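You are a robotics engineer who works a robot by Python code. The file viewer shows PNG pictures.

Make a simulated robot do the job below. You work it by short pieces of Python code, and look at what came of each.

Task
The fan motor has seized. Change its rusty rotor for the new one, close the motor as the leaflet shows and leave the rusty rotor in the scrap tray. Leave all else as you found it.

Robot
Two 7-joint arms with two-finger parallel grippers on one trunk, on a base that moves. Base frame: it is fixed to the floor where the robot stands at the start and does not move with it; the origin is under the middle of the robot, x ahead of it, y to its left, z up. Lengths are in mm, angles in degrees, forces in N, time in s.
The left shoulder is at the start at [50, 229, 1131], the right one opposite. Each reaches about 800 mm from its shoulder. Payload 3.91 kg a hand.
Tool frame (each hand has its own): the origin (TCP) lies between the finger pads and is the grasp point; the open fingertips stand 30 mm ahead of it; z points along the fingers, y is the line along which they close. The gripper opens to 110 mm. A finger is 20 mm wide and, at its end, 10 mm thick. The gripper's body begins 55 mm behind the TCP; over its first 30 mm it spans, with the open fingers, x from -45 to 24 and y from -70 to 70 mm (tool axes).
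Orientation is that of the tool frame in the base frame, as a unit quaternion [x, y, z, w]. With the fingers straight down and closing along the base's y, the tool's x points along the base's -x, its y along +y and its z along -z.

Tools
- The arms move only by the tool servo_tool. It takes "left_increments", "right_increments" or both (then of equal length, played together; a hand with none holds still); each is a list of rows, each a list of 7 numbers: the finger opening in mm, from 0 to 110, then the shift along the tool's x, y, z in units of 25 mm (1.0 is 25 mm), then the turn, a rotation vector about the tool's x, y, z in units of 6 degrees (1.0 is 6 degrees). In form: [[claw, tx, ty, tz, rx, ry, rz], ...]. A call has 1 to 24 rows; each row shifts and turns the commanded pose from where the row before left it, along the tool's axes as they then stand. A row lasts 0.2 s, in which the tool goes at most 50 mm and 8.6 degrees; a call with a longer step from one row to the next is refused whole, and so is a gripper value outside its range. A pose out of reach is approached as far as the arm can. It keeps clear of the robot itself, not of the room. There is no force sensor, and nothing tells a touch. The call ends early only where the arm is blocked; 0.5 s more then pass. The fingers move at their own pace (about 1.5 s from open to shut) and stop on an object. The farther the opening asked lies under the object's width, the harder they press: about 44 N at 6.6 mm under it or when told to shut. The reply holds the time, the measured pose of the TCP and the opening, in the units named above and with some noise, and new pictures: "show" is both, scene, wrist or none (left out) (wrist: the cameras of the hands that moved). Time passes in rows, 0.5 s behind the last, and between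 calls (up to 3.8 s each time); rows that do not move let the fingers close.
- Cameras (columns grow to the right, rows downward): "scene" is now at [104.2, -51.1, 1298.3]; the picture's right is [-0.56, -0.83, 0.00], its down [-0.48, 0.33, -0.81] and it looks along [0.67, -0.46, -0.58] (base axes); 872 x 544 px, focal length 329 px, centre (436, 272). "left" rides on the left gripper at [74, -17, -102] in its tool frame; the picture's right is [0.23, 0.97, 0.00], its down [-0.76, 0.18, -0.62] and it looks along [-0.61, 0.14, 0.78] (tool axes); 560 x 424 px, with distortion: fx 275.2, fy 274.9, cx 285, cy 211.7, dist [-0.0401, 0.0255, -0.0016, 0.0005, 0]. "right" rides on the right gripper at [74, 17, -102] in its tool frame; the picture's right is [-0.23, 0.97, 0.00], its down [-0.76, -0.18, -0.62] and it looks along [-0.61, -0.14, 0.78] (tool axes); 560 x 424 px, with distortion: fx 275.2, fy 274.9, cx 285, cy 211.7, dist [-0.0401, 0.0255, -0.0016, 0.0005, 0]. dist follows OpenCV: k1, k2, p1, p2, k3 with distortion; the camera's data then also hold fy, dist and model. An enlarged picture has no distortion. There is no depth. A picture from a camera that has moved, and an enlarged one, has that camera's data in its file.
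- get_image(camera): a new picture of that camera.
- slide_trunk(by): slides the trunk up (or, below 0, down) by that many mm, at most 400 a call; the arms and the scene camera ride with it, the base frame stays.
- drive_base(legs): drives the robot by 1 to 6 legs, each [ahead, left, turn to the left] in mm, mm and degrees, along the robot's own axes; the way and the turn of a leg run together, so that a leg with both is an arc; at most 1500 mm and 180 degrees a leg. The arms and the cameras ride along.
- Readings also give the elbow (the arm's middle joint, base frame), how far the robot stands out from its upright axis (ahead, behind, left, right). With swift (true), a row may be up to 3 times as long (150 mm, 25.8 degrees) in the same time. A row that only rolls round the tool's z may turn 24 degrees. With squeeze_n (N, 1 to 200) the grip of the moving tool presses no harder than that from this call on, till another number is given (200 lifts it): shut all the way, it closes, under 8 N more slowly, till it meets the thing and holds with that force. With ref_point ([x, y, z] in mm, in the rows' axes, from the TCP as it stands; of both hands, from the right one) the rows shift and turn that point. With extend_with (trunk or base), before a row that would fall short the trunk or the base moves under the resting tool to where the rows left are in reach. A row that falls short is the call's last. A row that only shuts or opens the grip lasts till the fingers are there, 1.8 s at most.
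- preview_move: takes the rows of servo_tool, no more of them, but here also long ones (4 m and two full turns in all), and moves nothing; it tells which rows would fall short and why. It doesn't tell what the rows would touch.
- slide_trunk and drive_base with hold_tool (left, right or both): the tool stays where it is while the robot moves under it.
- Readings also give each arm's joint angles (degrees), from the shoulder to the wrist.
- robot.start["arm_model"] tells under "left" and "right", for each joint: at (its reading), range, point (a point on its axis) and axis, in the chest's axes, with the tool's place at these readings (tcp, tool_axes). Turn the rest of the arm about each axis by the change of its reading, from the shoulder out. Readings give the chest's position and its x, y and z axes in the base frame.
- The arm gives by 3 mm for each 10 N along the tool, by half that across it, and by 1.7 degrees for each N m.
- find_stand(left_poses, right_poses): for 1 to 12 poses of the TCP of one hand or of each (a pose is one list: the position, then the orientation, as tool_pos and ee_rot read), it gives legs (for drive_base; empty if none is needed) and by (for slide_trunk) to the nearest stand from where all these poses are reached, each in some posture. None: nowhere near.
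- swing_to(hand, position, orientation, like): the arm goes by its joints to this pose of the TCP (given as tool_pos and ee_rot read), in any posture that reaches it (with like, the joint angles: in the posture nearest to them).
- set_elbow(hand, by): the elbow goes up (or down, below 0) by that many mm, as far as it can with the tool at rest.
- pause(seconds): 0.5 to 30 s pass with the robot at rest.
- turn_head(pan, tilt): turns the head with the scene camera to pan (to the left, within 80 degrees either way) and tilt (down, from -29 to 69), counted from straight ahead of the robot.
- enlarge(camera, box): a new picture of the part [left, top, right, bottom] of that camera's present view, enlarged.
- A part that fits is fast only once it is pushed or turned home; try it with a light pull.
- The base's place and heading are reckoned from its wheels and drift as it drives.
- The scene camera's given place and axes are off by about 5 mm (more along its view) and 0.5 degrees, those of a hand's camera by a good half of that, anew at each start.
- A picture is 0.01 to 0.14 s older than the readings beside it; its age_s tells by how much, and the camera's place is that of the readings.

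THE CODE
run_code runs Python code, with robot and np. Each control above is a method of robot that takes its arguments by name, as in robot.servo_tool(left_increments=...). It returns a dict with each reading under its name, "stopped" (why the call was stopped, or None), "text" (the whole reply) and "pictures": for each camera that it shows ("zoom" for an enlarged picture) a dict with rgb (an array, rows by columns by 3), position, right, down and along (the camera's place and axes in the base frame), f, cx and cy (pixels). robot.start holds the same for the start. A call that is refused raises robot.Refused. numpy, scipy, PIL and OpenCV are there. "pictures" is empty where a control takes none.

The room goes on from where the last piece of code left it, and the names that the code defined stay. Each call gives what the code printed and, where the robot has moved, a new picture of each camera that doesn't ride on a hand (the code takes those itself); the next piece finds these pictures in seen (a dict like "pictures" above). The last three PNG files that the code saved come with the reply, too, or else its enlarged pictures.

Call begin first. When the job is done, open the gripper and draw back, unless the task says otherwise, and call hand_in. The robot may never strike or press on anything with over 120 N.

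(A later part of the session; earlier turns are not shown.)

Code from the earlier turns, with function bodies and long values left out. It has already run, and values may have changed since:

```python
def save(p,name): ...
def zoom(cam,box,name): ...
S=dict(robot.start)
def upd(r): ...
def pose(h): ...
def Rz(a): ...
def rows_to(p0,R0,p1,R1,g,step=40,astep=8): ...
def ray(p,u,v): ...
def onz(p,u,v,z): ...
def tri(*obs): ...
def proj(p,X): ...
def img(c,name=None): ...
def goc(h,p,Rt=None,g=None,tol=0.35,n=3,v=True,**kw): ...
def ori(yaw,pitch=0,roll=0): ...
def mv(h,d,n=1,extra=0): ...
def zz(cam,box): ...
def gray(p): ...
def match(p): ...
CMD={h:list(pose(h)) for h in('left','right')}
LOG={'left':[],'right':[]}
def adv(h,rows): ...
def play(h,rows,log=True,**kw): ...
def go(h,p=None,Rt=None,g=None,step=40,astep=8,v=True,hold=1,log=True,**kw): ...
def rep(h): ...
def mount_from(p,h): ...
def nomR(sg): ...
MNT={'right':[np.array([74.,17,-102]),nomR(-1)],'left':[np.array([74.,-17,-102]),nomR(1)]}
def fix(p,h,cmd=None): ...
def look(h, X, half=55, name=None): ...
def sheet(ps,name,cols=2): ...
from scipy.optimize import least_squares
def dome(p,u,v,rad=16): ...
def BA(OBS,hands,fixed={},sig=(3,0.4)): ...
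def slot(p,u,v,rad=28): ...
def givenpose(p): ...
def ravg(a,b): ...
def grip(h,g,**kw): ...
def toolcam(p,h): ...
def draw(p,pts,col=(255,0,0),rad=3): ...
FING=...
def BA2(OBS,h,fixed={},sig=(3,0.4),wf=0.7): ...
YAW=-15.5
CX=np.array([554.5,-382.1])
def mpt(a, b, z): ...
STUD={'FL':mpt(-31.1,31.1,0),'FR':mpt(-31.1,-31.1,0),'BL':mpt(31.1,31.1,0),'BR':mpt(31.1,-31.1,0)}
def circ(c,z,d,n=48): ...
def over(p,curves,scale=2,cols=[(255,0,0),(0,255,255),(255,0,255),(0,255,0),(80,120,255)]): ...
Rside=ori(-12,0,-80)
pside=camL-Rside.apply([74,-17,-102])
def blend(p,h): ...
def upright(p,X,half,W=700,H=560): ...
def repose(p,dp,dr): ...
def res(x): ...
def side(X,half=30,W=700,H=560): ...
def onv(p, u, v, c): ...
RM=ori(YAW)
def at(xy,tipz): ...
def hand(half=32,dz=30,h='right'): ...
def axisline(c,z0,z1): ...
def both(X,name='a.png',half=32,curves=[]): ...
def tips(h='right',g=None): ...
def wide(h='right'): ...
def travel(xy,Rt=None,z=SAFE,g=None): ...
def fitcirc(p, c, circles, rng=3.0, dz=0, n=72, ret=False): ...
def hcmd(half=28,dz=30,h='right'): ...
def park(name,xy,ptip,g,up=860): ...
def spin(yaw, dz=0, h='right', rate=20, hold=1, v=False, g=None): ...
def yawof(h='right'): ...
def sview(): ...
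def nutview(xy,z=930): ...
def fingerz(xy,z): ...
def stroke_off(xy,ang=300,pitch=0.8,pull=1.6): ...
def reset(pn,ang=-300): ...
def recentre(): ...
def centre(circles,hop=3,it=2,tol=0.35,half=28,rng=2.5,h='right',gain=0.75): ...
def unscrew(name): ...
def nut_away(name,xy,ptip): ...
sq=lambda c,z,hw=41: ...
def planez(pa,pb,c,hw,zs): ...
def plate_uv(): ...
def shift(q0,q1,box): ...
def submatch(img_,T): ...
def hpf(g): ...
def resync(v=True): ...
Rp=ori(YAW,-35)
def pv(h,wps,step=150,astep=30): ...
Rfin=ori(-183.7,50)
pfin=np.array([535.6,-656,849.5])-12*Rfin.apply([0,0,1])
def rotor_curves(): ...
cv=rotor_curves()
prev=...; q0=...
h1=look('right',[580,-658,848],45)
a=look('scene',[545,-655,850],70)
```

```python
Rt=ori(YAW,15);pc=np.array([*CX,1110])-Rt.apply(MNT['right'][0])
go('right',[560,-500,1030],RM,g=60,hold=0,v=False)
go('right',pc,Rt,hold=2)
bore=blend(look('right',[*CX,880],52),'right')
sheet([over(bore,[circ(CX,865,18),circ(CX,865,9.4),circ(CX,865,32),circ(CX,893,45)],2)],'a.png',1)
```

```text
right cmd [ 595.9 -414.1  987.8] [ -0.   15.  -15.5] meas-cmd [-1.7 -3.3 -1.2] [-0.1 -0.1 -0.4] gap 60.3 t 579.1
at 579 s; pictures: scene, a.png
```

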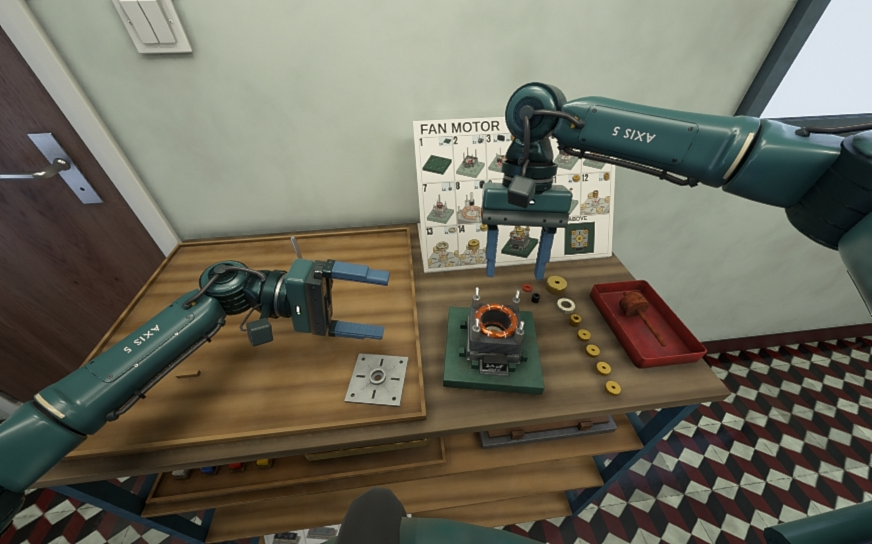

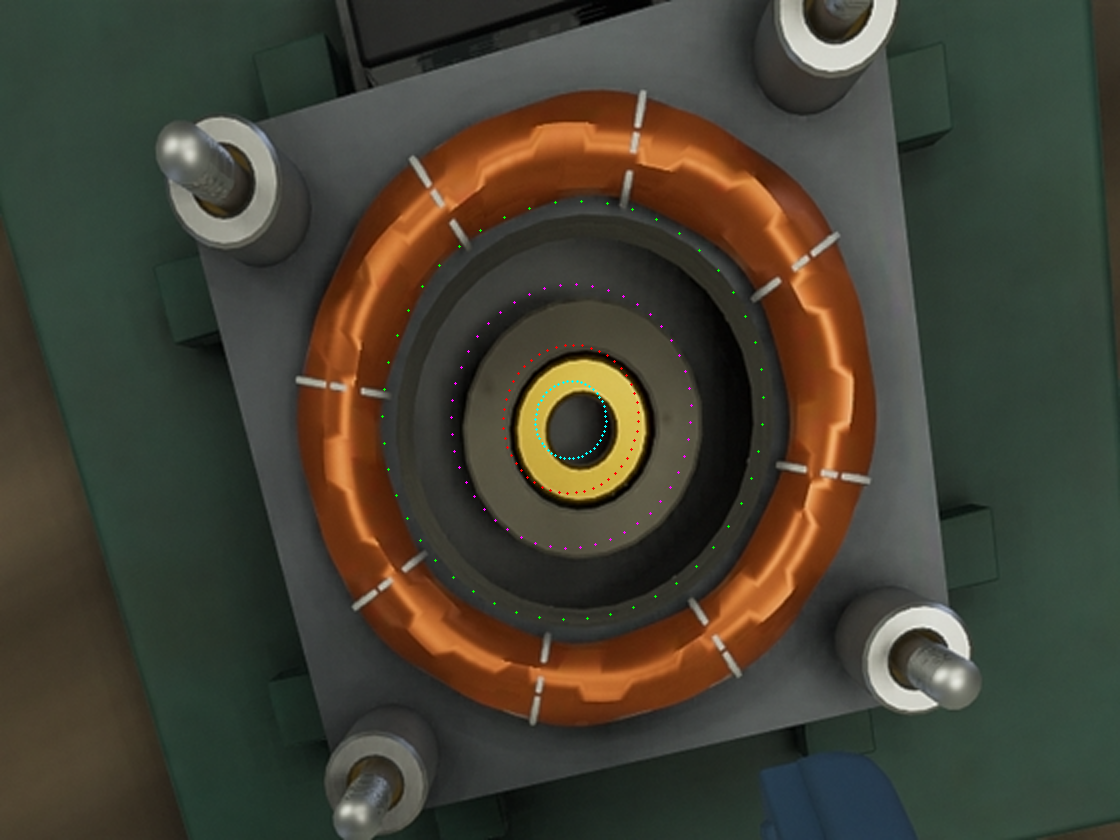

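```python
RsR=ori(10,0,72);camR=np.array([537,-680,1000.]);psR=camR-RsR.apply(MNT['right'][0]);print(psR,psR-190*RsR.apply([0,0,1]))
pts=np.array([[x,y,z] for x in(-70,30) for y in(-78,78) for z in(-55,-130)]+[[0,-66,30],[0,66,30]]);print(np.round(psR+RsR.apply(pts)))
pv('right',[([560,-560,1060],ori(0,0,20)),(psR+[0,0,60],RsR),(psR,RsR)],step=60,astep=15)
pv('left',[(pside+[-20,30,90],Rside),([520,0,1080],ori(-5,0,-20)),([741,-70,1020],ori(0)),([741,-70,945],ori(0)),([741,-70,1060],ori(0)),([*CX,1075],ori(-10)),([*CX,967],ori(-10))],step=100,astep=20)
```

```text
[ 597.85317073 -573.62631229  948.6382901 ] [ 629.2315246  -751.58180014 1007.35151903]
[[ 680. -637.  891.]
 [ 692. -707.  915.]
 [ 672. -589. 1040.]
 [ 684. -659. 1063.]
 [ 582. -654.  891.]
 [ 594. -724.  915.]
 [ 573. -607. 1040.]
 [ 586. -677. 1063.]
 [ 596. -566.  877.]
 [ 589. -525. 1002.]]
3 7 8 right hand would fall short: row 8 (row 8: joint 6, 7 at its end (1 is at the shoulder); short by 41.0 mm and 0.0 degrees; another posture of the arm reaches the last pose; with extend_with the robot looks for a place from which the rows are in reach)
1 5 8 9 11 15 17 left hand would fall short: row 17 (row 17: the arm would meet the other arm; short by 43.0 mm and 0.0 degrees; the last pose is in reach with the trunk moved by -50.0 mm; with extend_with the robot looks for a place from which the rows are in reach)
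at 579 s; pictures: scene
```

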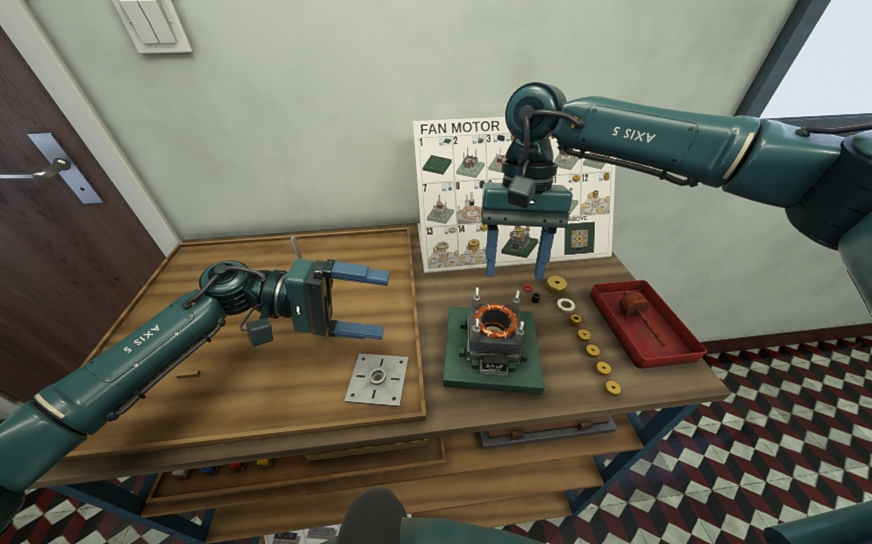

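```python
for yaw,roll,cam in((0,55,[520,-660,1030.]),(-10,55,[490,-660,1020.]),(-10,45,[490,-650,1040.]),(-15,60,[480,-655,1010.])):
    Rs=ori(yaw,0,roll);ps=np.array(cam)-Rs.apply(MNT['right'][0])
    t=Rs.inv().apply(np.array([*CX,900])-cam);print(yaw,roll,np.round(ps),'view angles',np.round(np.degrees([np.arctan2(-t[0],t[2]),np.arctan2(t[1],t[2])])),'low',np.round((ps+Rs.apply(pts))[:,2].min()))
    pv('right',[([560,-560,1060],ori(-10,0,20)),(ps+[0,0,50],Rs),(ps,Rs)],step=60,astep=15)
```

```text
0 55 [ 598. -585.  953.] view angles [ 7. 10.] low 882.0
3 6 7 every row is in reach
-10 55 [ 580. -600.  943.] view angles [ 3. 12.] low 872.0
3 6 7 every row is in reach
-10 45 [ 578. -604.  951.] view angles [ 3. 18.] low 884.0
3 5 6 every row is in reach
-15 60 [ 577. -597.  940.] view angles [0. 9.] low 868.0
3 6 7 every row is in reach
at 579 s; pictures: scene
```

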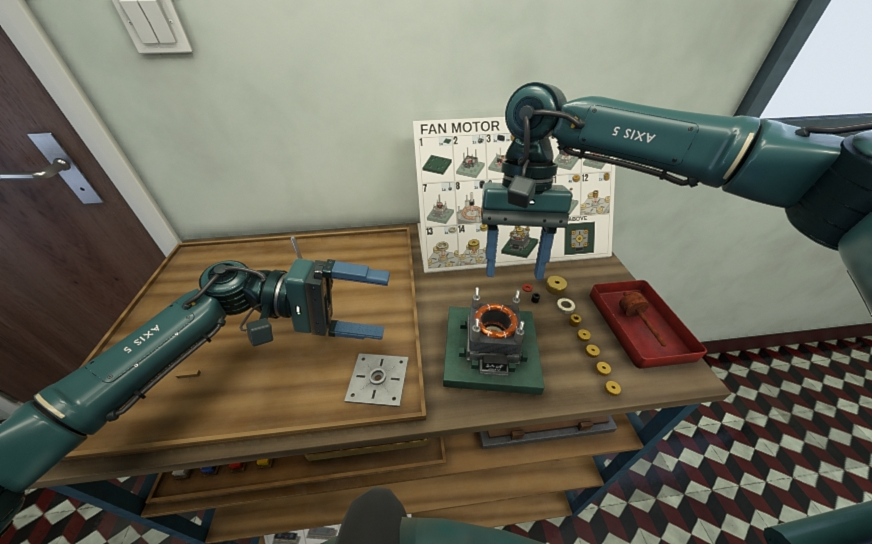

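```python
RsR=ori(3,0,55);psR=np.array([505,-660,1040.])-RsR.apply(MNT['right'][0])
t=RsR.inv().apply(np.array([*CX,900])-[505,-660,1040.]);print(np.degrees(np.arctan2(-t[0],t[2])))
pv('right',[([560,-560,1060],ori(-10,0,20)),(psR+[0,0,50],RsR),(psR,RsR)],step=60,astep=15)
go('right',[590,-420,1040],RM,hold=0,v=False)
go('right',[560,-560,1060],ori(-10,0,20),g=110,hold=0,v=False)
go('right',psR+[0,0,50],RsR,hold=0,v=False);go('right',psR,RsR,step=20,hold=2)
go('left',pside+[-20,30,90],Rside,step=25,hold=0,v=False)
go('left',[520,0,1080],ori(-5,0,-20),hold=0,v=False)
LOG['left']=LOG['left'][-3:]
NV=[]
for pos,o in(([690,-70,1020],ori(0)),([720,-20,1020],ori(0)),([720,-120,1020],ori(0)),([725,-70,1010],ori(60))):
    go('left',pos,o,g=110,hold=2);NV.append(blend(look('left',[745,-72,900],60),'left'))
print(S['left_joint angles'])
sheet(NV,'a.png',2)
```

```text
11.827343464080665
3 6 7 every row is in reach
right cmd [ 579.4 -580.9  963.3] [55.  0.  3.] meas-cmd [-2.1 -3.7 -0.7] [-0.1 -0.1 -0.5] gap 110.1 t 584.3
left cmd [ 690.  -70. 1020.] [ 0.  0. -0.] meas-cmd [1.2 1.9 1.2] [0.1 0.1 0.2] gap 110.1 t 589.5
left cmd [ 720.  -20. 1020.] [0. 0. 0.] meas-cmd [ 1.5  1.1 -1.9] [-0.   0.   0.1] gap 110.1 t 590.5
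left cmd [ 720. -120. 1020.] [0. 0. 0.] meas-cmd [-0.4  2.3  0.2] [0.1 0.  0.2] gap 110.1 t 591.7
left cmd [ 725.  -70. 1010.] [ 0.  0. 60.] meas-cmd [-0.1 -1.1 -0.1] [ 0.1 -0.1  0. ] gap 110.1 t 593.7
[93.0, 19.2, -80.6, 55.8, -93.6, 100.2, -83.3]
at 594 s; pictures: scene, a.png
```

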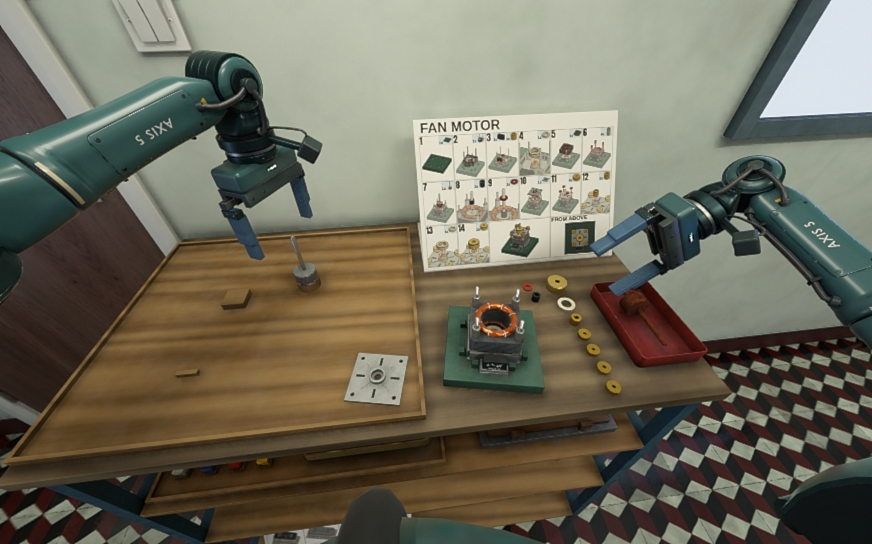

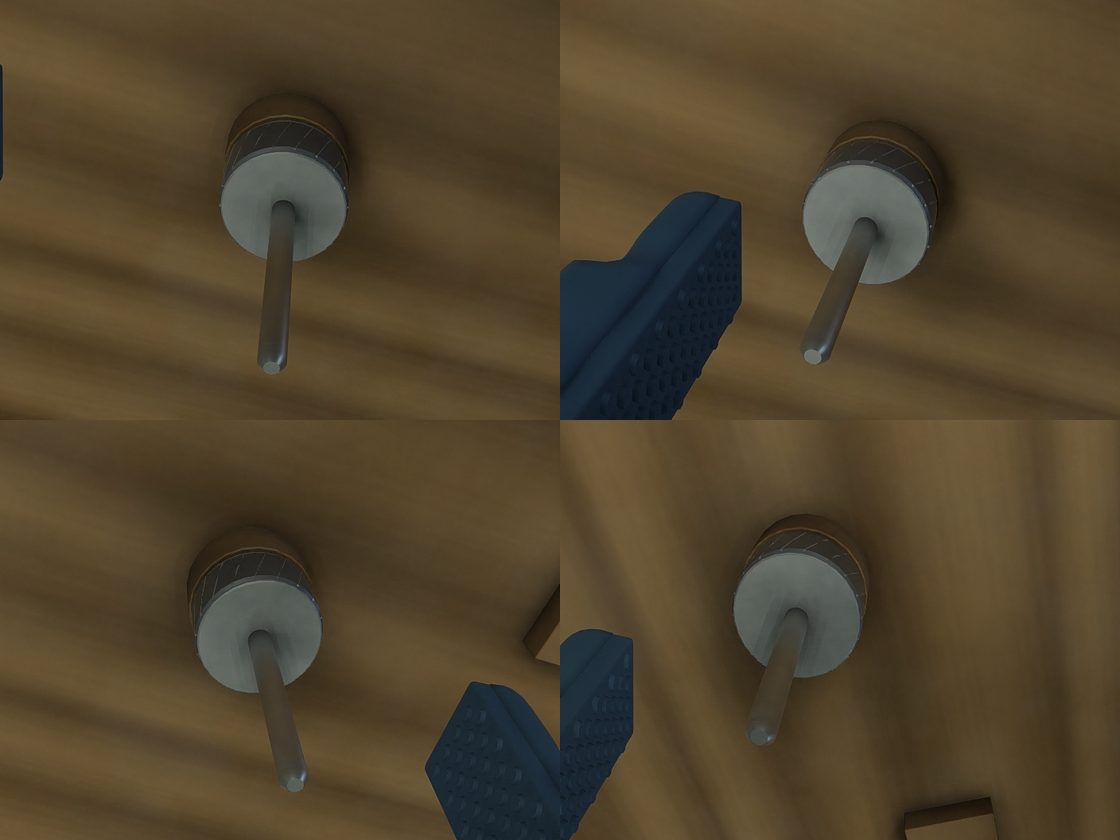

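```python
FING['left']=[(NV[1],1,-1,110,(181,201)),(NV[1],-1,-1,110,(181,301)),(NV[2],1,1,110,(471,262)),(NV[2],-1,1,110,(425,348)),(NV[3],1,-1,110,(73,218)),(NV[3],-1,-1,110,(73,310))]
OL=[(p,'tip',uv) for p,uv in zip(NV,[(272,368),(253,357),(295,365),(202,318)])]+[(p,'disc',uv) for p,uv in zip(NV,[(283,206),(307,223),(259,214),(236,194)])]
print(tri(*[(p,*uv) for p,k,uv in OL if k=='tip']),tri(*[(p,*uv) for p,k,uv in OL if k=='disc']))
PL=BA2(OL,'left');print(PL)
xyN=PL['tip'][:2]
go('left',[xyN[0],xyN[1],1000],ori(0),g=24,hold=2);upd(robot.pause(seconds=0.5));rep('left')
h1=hcmd(34,45,'left')
sheet([over(h1,[axisline(xyN,PL['disc'][2],PL['tip'][2]),tips('left')],2)],'a.png',1)
```

```text
(array([763.8, -68. , 948.3]), [0.34, 0.57, 1.22, 1.62]) (array([764.5, -68.5, 863. ]), [0.46, 0.38, 2.26, 2.2])
mount [-2.84 -2.55  0.52 -0.34  0.14  0.   -0.3   1.6  -0.02] rms px 1.0999620144105746 finger [ 0.1  0.1  0.2 -0.2  0.2  0.3 -0.8 -0.6 -0.3 -0.2 -0.2  1. ]
{'disc': array([766.21698572, -69.67320769, 868.35052105]), 'tip': array([765.37991419, -69.46545878, 951.72357117])}
left cmd [ 765.4  -69.5 1000. ] [0. 0. 0.] meas-cmd [-0.8  0.7  0.6] [ 0.2  0.1 -0.1] gap 24.5 t 595.9
left cmd [ 765.4  -69.5 1000. ] [0. 0. 0.] meas-cmd [-0.8  0.6  0.7] [ 0.2  0.1 -0. ] gap 24.5 t 596.4
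at 596 s; pictures: scene, a.png
```

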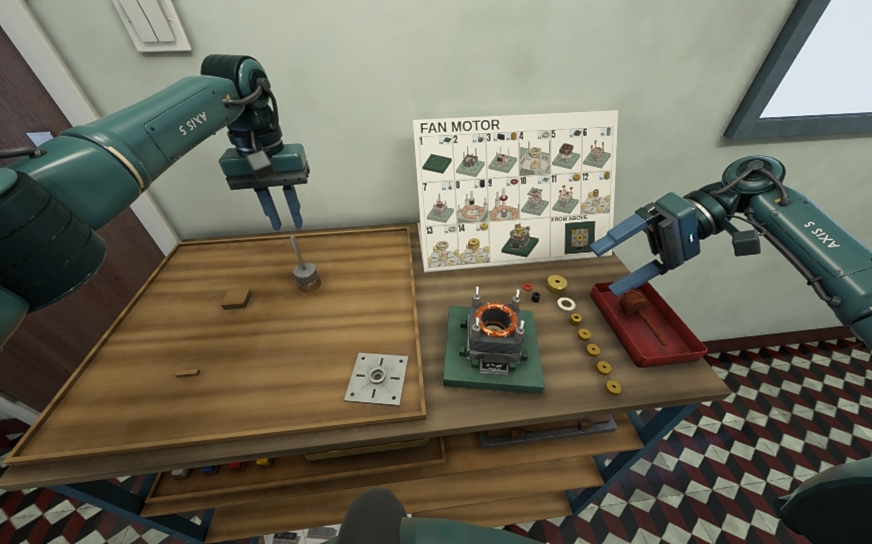

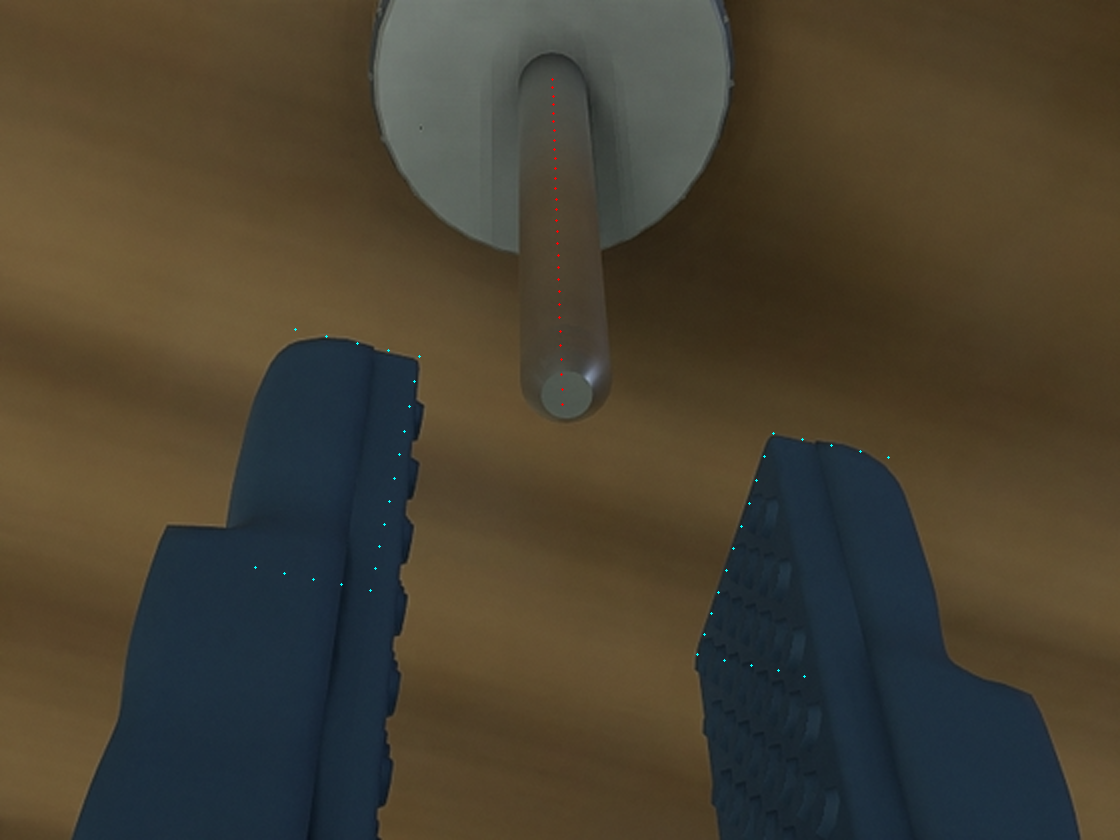

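```python
print(S['left_joint angles'])
pv('left',[([xyN[0],xyN[1],943],ori(0)),([xyN[0],xyN[1],990],ori(0)),([660,-200,1060],ori(-5)),([*CX,1075],ori(-10)),([*CX,967],ori(-10))],step=60)
go('left',[xyN[0],xyN[1]+0.2,943],ori(0),step=8,hold=2)
h1=hcmd(38,45,'left')
for z in(868,870,872): print(z,fitcirc(h1,xyN,[(z,41)],ret=True))
sheet([over(h1,[axisline(xyN,870,950),tips('left')],1.3),look('scene',[*xyN,905],60)],'a.png')
```

```text
[94.0, 8.4, -83.0, 32.2, -94.5, 97.6, -156.1]
1 2 6 10 12 every row is in reach
left cmd [765.4 -69.3 943. ] [0. 0. 0.] meas-cmd [ 1.1 -0.1  2. ] [0.2 0.1 0. ] gap 24.5 t 598.5
868 (array([766.21991419, -68.14545878]), np.float64(9.241004628812394))
870 (array([765.55991419, -68.38545878]), np.float64(10.18461021407501))
872 (array([764.95991419, -68.62545878]), np.float64(8.597152647674887))
at 599 s; pictures: scene, a.png
```

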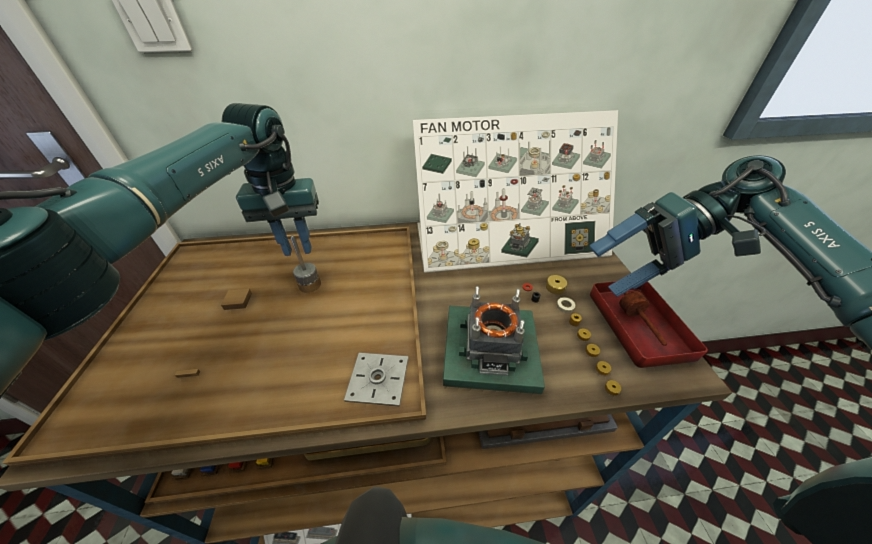

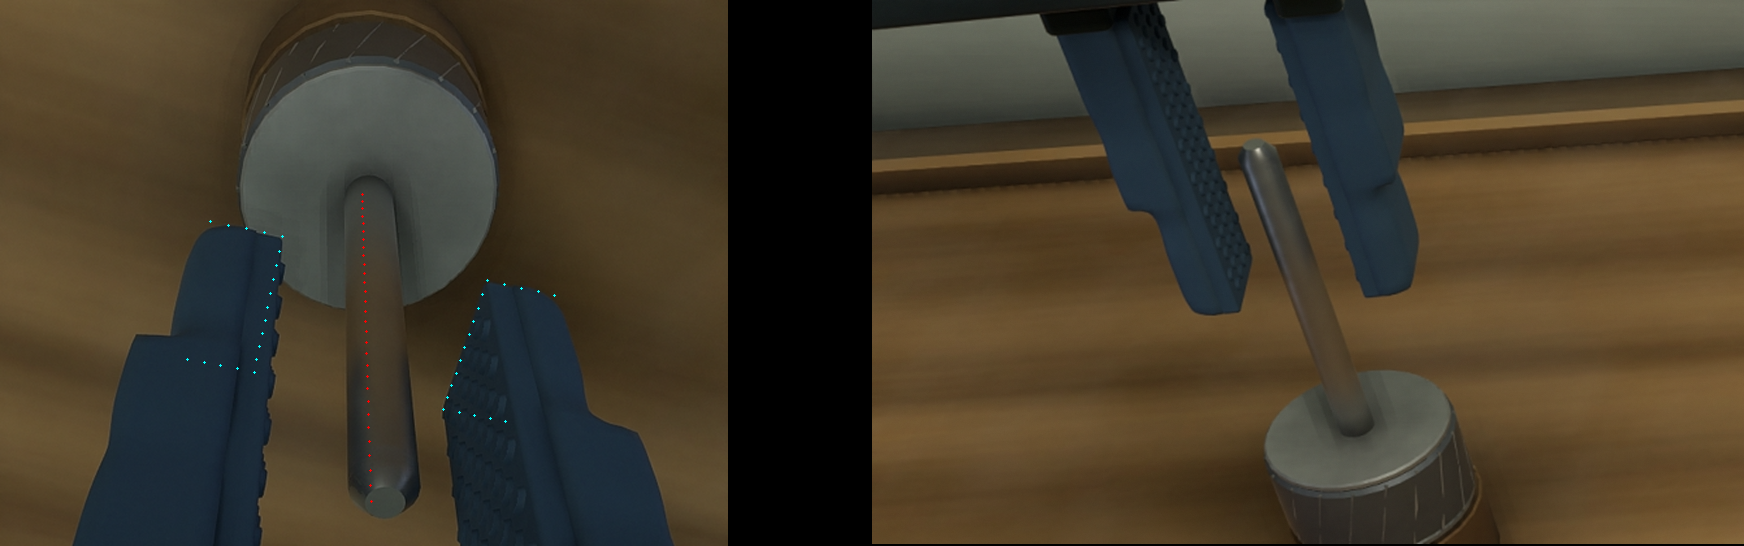

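```python
pN=np.array([765.4,-68.1,943])
go('left',pN+[0,0,3],hold=0,v=False);go('left',pN,hold=2)
grip('left',0,squeeze_n=35);rep('left')
go('left',pN+[0,0,8],step=2.7,hold=1,v=False)
a=look('scene',[*xyN,880],60)
go('left',pN+[0,0,40],step=4,hold=1)
sheet([a,look('scene',[*xyN,880],60)],'a.png')
```

```text
left cmd [765.4 -68.1 943. ] [0. 0. 0.] meas-cmd [-0.9 -1.2  1.5] [0.2 0.  0. ] gap 24.5 t 600.0
left cmd [765.4 -68.1 943. ] [0. 0. 0.] meas-cmd [-1.  -1.2  1.4] [0.2 0.1 0. ] gap 7.5 t 601.2
left cmd [765.4 -68.1 983. ] [0. 0. 0.] meas-cmd [1.2 0.6 0.9] [0.2 0.1 0. ] gap 7.3 t 604.3
at 604 s; pictures: scene, a.png
```

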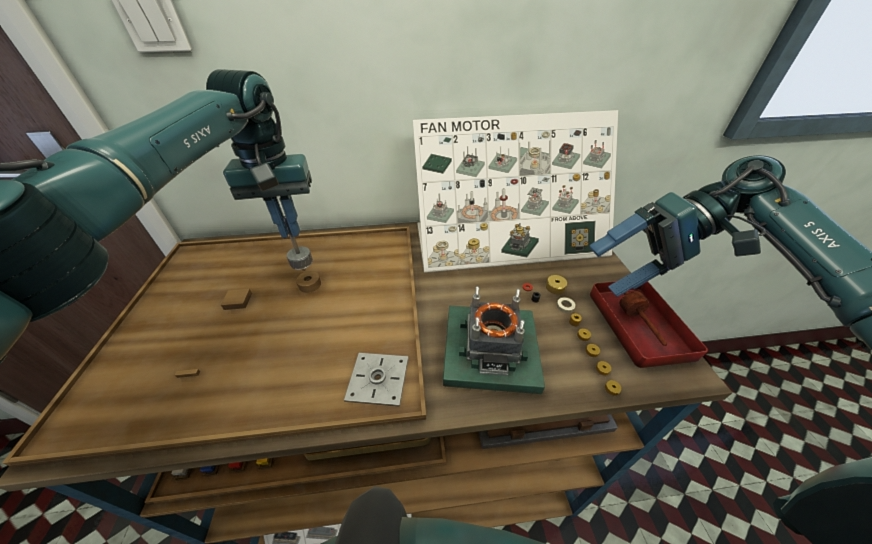

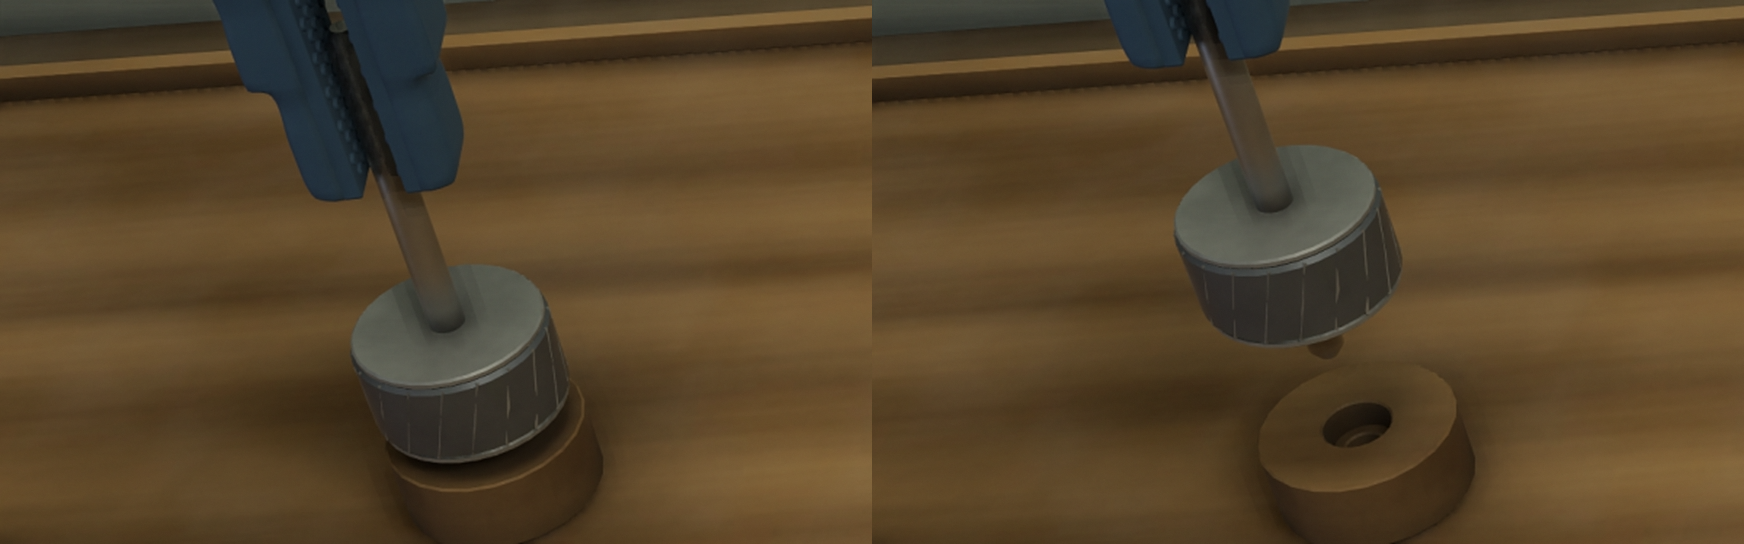

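```python
def sideR(X,half=45,W=800,H=600):
    p=blend(look('right',X,half*1.55),'right');return upright(p,X,half,W,H)
sr0=sideR([*CX,915],50)
RL=ori(-10)
go('left',[680,-180,1065],ori(-5),step=20,hold=0,v=False)
go('left',[*CX,1070],RL,step=20,hold=1)
go('left',[*CX,1035],RL,step=8,hold=2)
sr=sideR([*CX,935],60)
hl=blend(look('left',[*CX,920],55),'left')
sheet([sr0,sr],'a.png');sheet([over(hl,[],1.3),look('scene',[*CX,930],60)],'b.png')
```

```text
left cmd [ 554.5 -382.1 1070. ] [  0.   0. -10.] meas-cmd [ 0.9 -0.8 -0.3] [ 0.   0.  -0.1] gap 7.3 t 609.5
left cmd [ 554.5 -382.1 1035. ] [  0.   0. -10.] meas-cmd [ 0.   0.3 -0.4] [-0.1  0.1 -0.1] gap 7.3 t 611.3
at 611 s; pictures: scene, a.png, b.png
```

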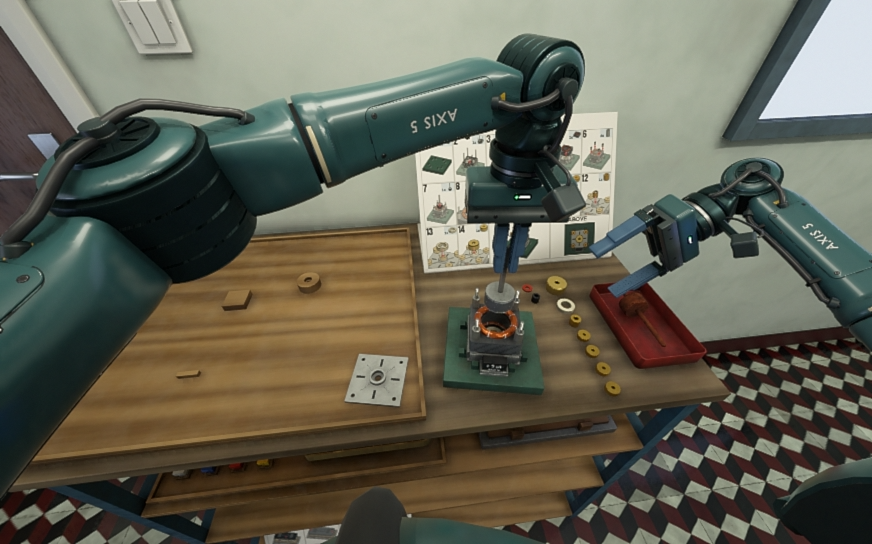

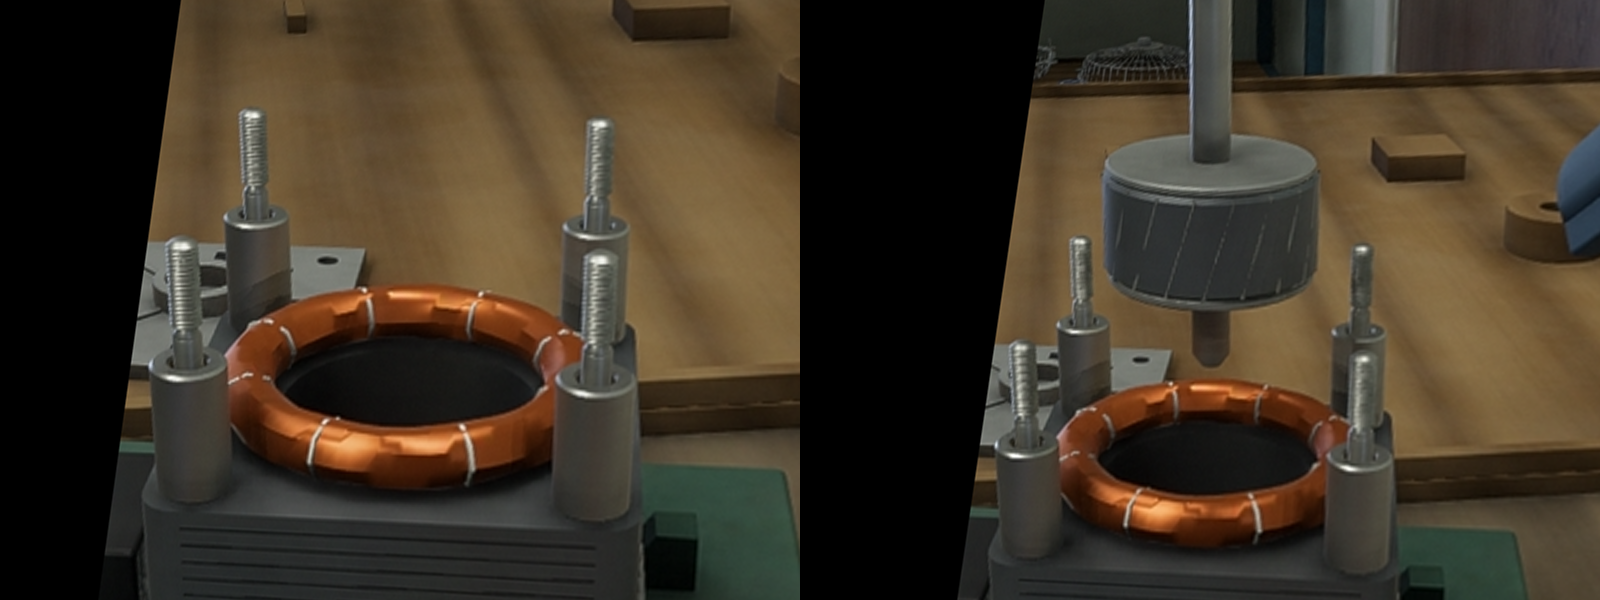

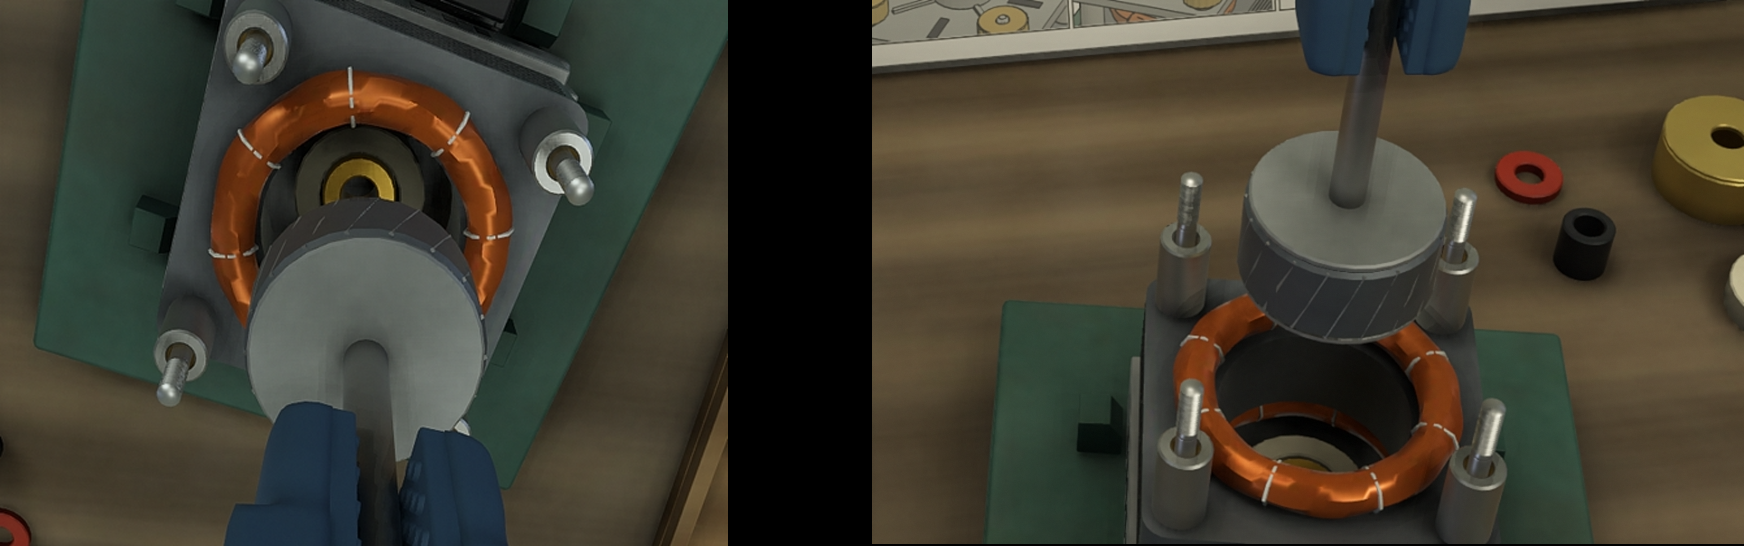

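```python
def reg(p,obs,sp=3,sr_=0.5):
    def res(x):
        q=repose(p,x[:3],x[3:6])
        return np.concatenate([(proj(q,[o[0] for o in obs])-np.array([o[1] for o in obs])).ravel(),x[:3]/sp,x[3:6]/sr_])
    s=least_squares(res,np.zeros(6));print(' reg',np.round(s.x,2),'rms',np.round(np.sqrt((s.fun[:-6]**2).mean()),2));return repose(p,s.x[:3],s.x[3:6])
def lateral(p,u,v,c=None):
    c=CX if c is None else c
    X=onv(p,u,v,c);n=np.array([c[1]-p['position'][1],-(c[0]-p['position'][0])]);n/=np.linalg.norm(n)
    return n,float((X[:2]-c[:2])@n),X[2]
ST=lambda k,z=935.2:STUD[k]+[0,0,z]
q=reg(sr,[(ST('FL'),(279,240)),(ST('BL'),(563,246)),(ST('FR'),(218,345)),(ST('BR'),(563,355))])
print('right',lateral(q,410,20),lateral(q,411,150),lateral(q,411,345))
q=reg(hl,[(ST('FR',934.3),(248/1.3,67/1.3)),(ST('FL',934.3),(579/1.3,189/1.3)),(ST('BR',934.3),(169/1.3,393/1.3)),(mpt(0,0,864.6),(359.5/1.3,188/1.3))])
c=fitcirc(q,CX,[(962,41)],rng=4);print('left disc',c-CX,lateral(q,*proj(q,[*c,962])[0]),lateral(q,379/1.3,540/1.3))
sc=look('scene',[*CX,930],60)
q=reg(sc,[(ST('BL',934.6),(1191-872,181)),(ST('BR',934.6),(1464-872,198)),(ST('FL',934.6),(1191-872,391)),(ST('FR',934.6),(1494-872,410))],5,0.5)
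print('scene',lateral(q,1347-872,195),lateral(q,1366-872,80))
```

```text
reg [ 2.56  0.45 -2.65  0.2   0.43  0.55] rms 0.39
right (array([ 0.98522366, -0.17127268]), 1.1865412398447566, np.float64(988.9869312453939)) (array([ 0.98522366, -0.17127268]), 1.234656289445383, np.float64(964.0635677618002)) (array([ 0.98522366, -0.17127268]), 1.010492433481861, np.float64(923.6808638803817))
 reg [-2.34  0.57 -1.45  0.19 -1.   -0.15] rms 0.71
left disc [0.38 0.14] (array([ 0.08471056, -0.9964056 ]), -0.10675785423287762, np.float64(962.8860994399445)) (array([ 0.08471056, -0.9964056 ]), -1.3237336852030843, np.float64(1019.5576585245005))
 reg [ 6.76  2.67  2.08  0.23 -0.27 -0.13] rms 0.52
scene (array([-0.43291581, -0.90143436]), -0.7806332552064293, np.float64(963.600848958313)) (array([-0.43291581, -0.90143436]), -1.0298318198601413, np.float64(995.9651278628303))
at 611 s; pictures: 932_zoom.png
```

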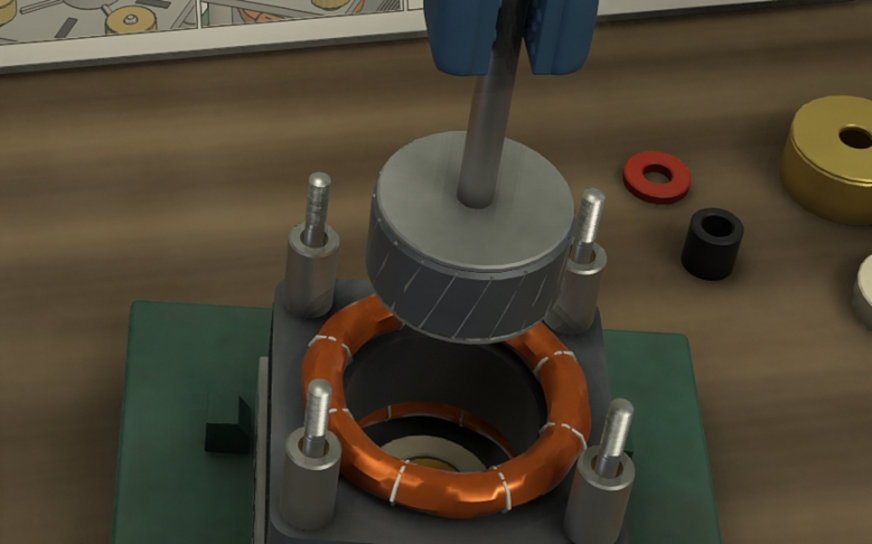

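```python
cN=CX+[-1.15,-0.2]
go('left',[*cN,1000],RL,step=6,hold=2)
sr=sideR([*CX,925],45)
hl=blend(look('left',[*CX,915],50),'left');sc=look('scene',[*CX,920],50)
sheet([sr,sc],'a.png');save(dict(rgb=over(hl,[],1.5)),'b.png')
```

```text
left cmd [ 553.4 -382.3 1000. ] [  0.   0. -10.] meas-cmd [-0.6 -0.5  2.1] [-0.1  0.1 -0.1] gap 7.3 t 613.7
at 614 s; pictures: scene, a.png, b.png
```

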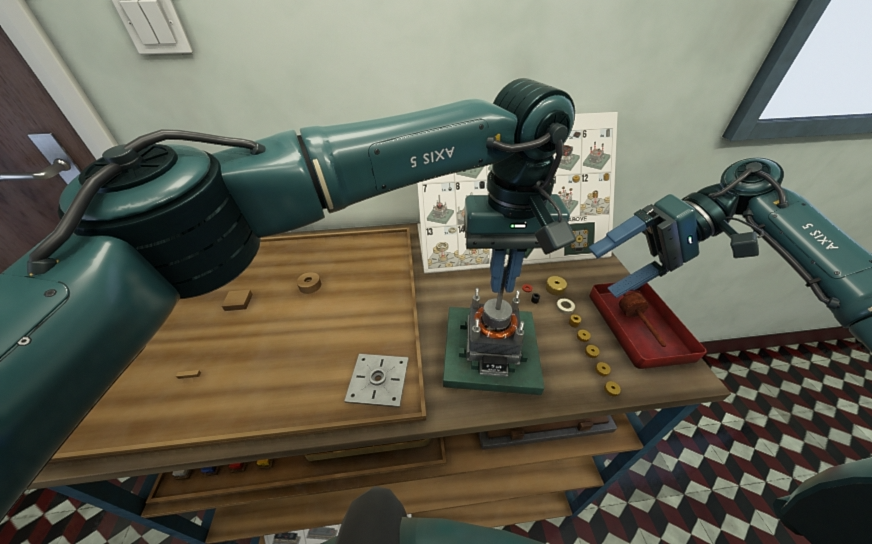

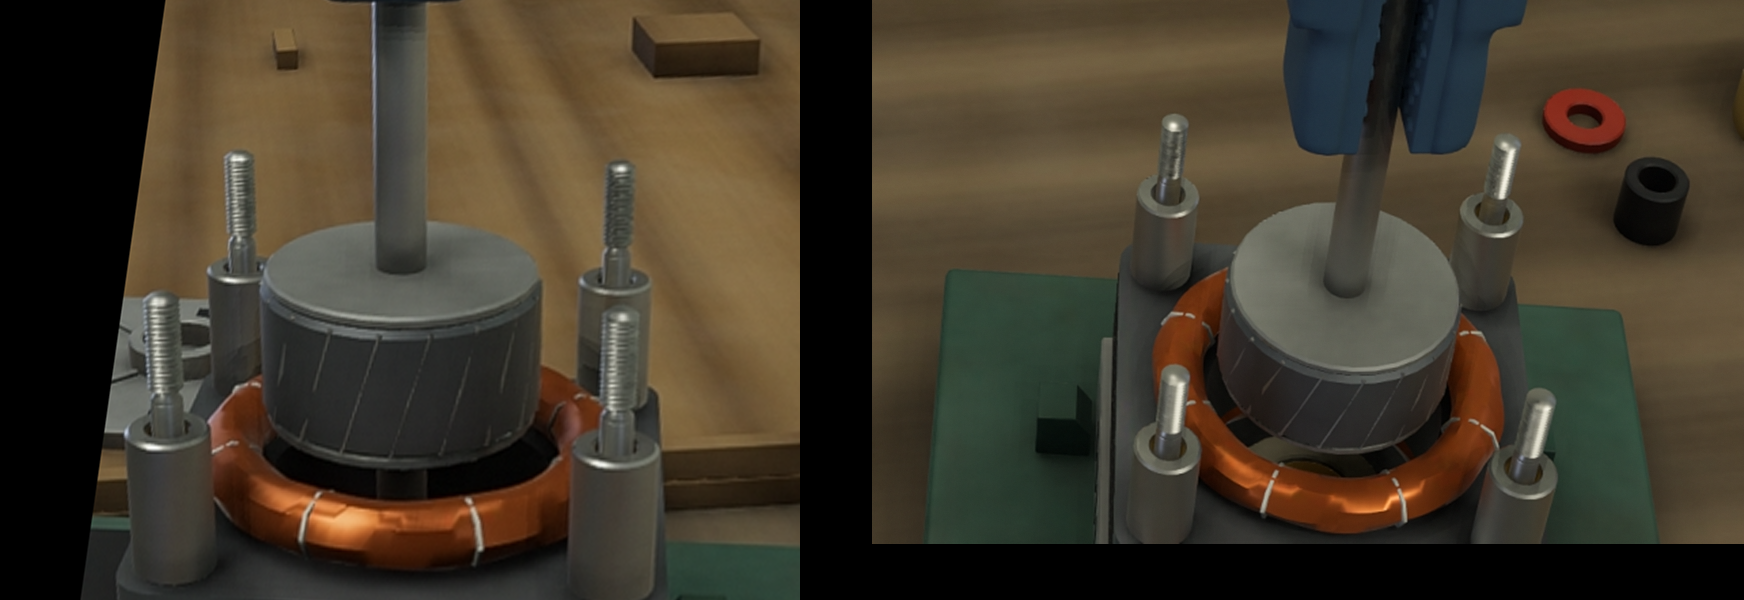

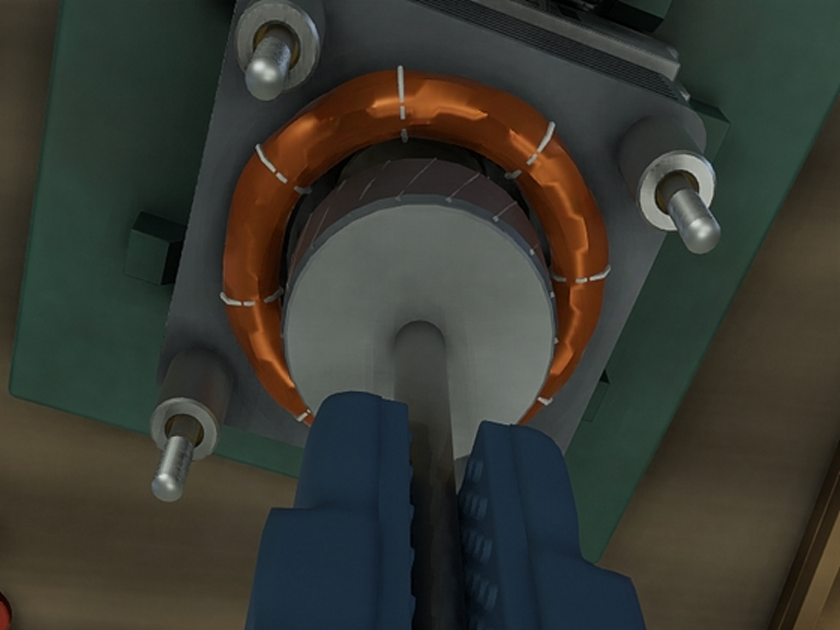

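```python
q=reg(sr,[(ST('FL'),(238,155)),(ST('BL'),(621,165)),(ST('FR'),(160,297)),(ST('BR'),(621,313))])
print('right',lateral(q,401,60),lateral(q,401,255),lateral(q,402,485))
q=reg(sc,[(ST('BL',934.6),(1175-872,125)),(ST('BR',934.6),(1507-872,145)),(ST('FL',934.6),(1175-872,379)),(ST('FR',934.6),(1541-872,402))],5,0.5)
print('scene',lateral(q,1347-872,281),lateral(q,1364-872,170))
q=reg(hl,[(ST('FR',934.3),(264/1.5,79/1.5)),(ST('FL',934.3),(701/1.5,234/1.5)),(ST('BR',934.3),(168/1.5,485/1.5))])
c=fitcirc(q,CX,[(928,41)],rng=4);print('left disc',c-CX)
```

```text
reg [ 0.99 -0.7  -1.18 -0.02  0.19  0.45] rms 0.32
right (array([ 0.98439716, -0.17596089]), -1.2318161281843514, np.float64(960.4705652981318)) (array([ 0.98439716, -0.17596089]), -1.3228730995024003, np.float64(930.533194582011)) (array([ 0.98439716, -0.17596089]), -1.2836441908753513, np.float64(892.1035972216223))
 reg [ 5.94  1.38  3.34  0.4  -0.25 -0.  ] rms 0.34
scene (array([-0.42877032, -0.90341353]), 0.5199680062030336, np.float64(928.2387172061647)) (array([-0.42877032, -0.90341353]), 0.10051397678703441, np.float64(956.9078390558345))
 reg [-0.15  1.54  0.2   0.08 -0.11 -0.18] rms 0.19
left disc [-1.42  0.32]
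at 614 s; pictures: none, as the robot has not moved
```

```python
sr_ref=sr
def sideR_same():
    src=zz('right',BOXR);src=dict(src);src.update({k:sr_ref['src'][k] for k in('position','right','down','along')})
    return upright(src,[*CX,925],45,800,600)
s0=sr_ref['src'];zf=s0['f']/275.2
u0=285-s0['cx']/zf;v0=211.7-s0['cy']/zf
BOXR=[int(round(u0)),int(round(max(v0,0))),int(round(u0+560/zf)),int(round(max(v0,0)+420/zf))];print(BOXR)
def trackR():
    a=sideR_same();g=hpf(gray(a));g0=hpf(gray(sr_ref))
    x1,y1,s1=submatch(g[250:480,80:260],g0[285:450,120:215]);x1+=80-120;y1+=250-285
    x2,y2,s2=submatch(g[270:500,540:700],g0[300:480,570:665]);x2+=540-570;y2+=270-300
    x3,y3,s3=submatch(g[200:560,240:580],g0[225:335,262:545]) ;x3+=240-262;y3+=200-225
    dx=(x3-(x1+x2)/2)/6.67-1.28;dz=-(y3-(y1+y2)/2)/6.67/np.cos(np.radians(23))
    return round(dx,2),round(dz,1),np.round([s1,s2,s3],2),a
print(trackR()[:3])
cN=cN+[1.0,-0.2]
go('left',[*cN,996],RL,step=4,hold=2,v=False);r_=trackR();print(r_[:3])
save(r_[3],'a.png')
```

```text
[264, 0, 468, 152]
(np.float64(-1.26), np.float64(-0.0), array([0.98, 0.97, 0.98]))
(np.float64(-0.13), np.float64(-4.8), array([0.96, 0.96, 0.95]))
at 615 s; pictures: scene, a.png
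```

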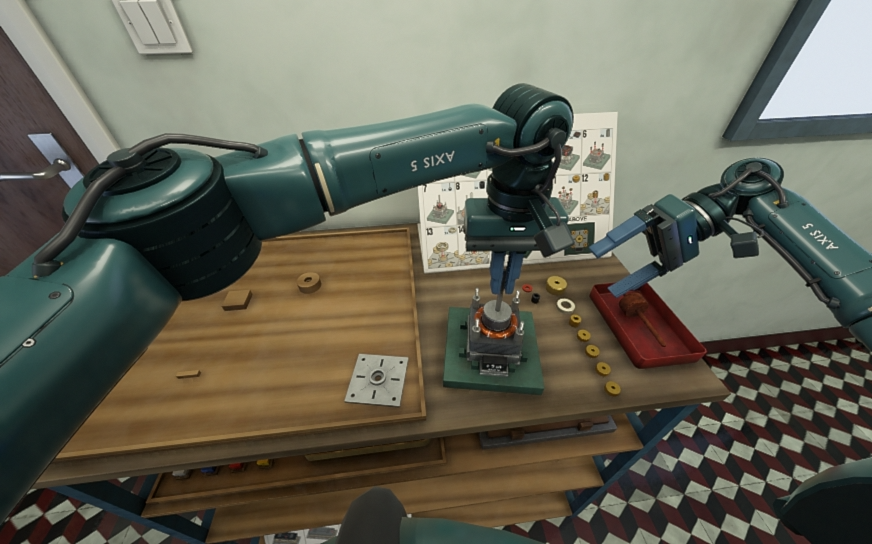

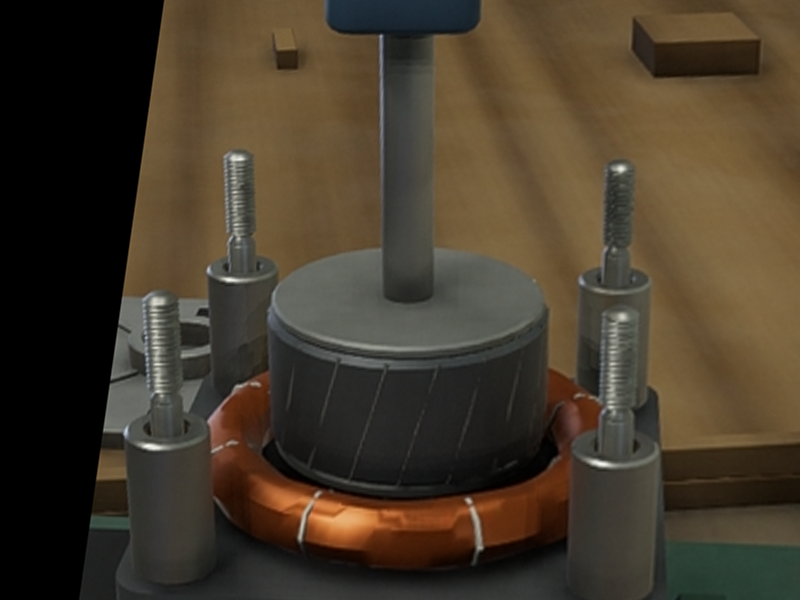

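```python
def fingerR():
    a=sideR_same();im=a['rgb'].astype(int);m=(im[...,2]>im[...,0]*1.35+3)[:,335:375]
    return np.median([np.where(m[:,c])[0].max() for c in range(m.shape[1]) if m[:,c].any()]),a
f0,_=fingerR();zprev=996
for z in(992,988,984,980,976,972,968):
    go('left',[*cN,z],RL,step=2,hold=1,v=False);f1,a=fingerR()
    d=(f1-f0)/6.67/0.93;print(z,round(d,1),np.round(pose('left')[0]-CMD['left'][0],1));
    if d<0.45*(zprev-z): print('not following');break
    f0=f1;zprev=z
sheet([a,look('scene',[*CX,910],50)],'a.png')
```

```text
992 4.0 [ 0.1 -1.7  2.5]
988 5.5 [ 0.1 -0.7  1.2]
984 4.2 [-1.4  1.5  1.4]
980 4.7 [-2.5 -0.6  0.9]
976 4.7 [-0.6 -0.7  1.4]
972 3.7 [-0.1  0.2  2.2]
968 4.5 [ 0.4 -0.5  0.6]
at 620 s; pictures: scene, a.png
```

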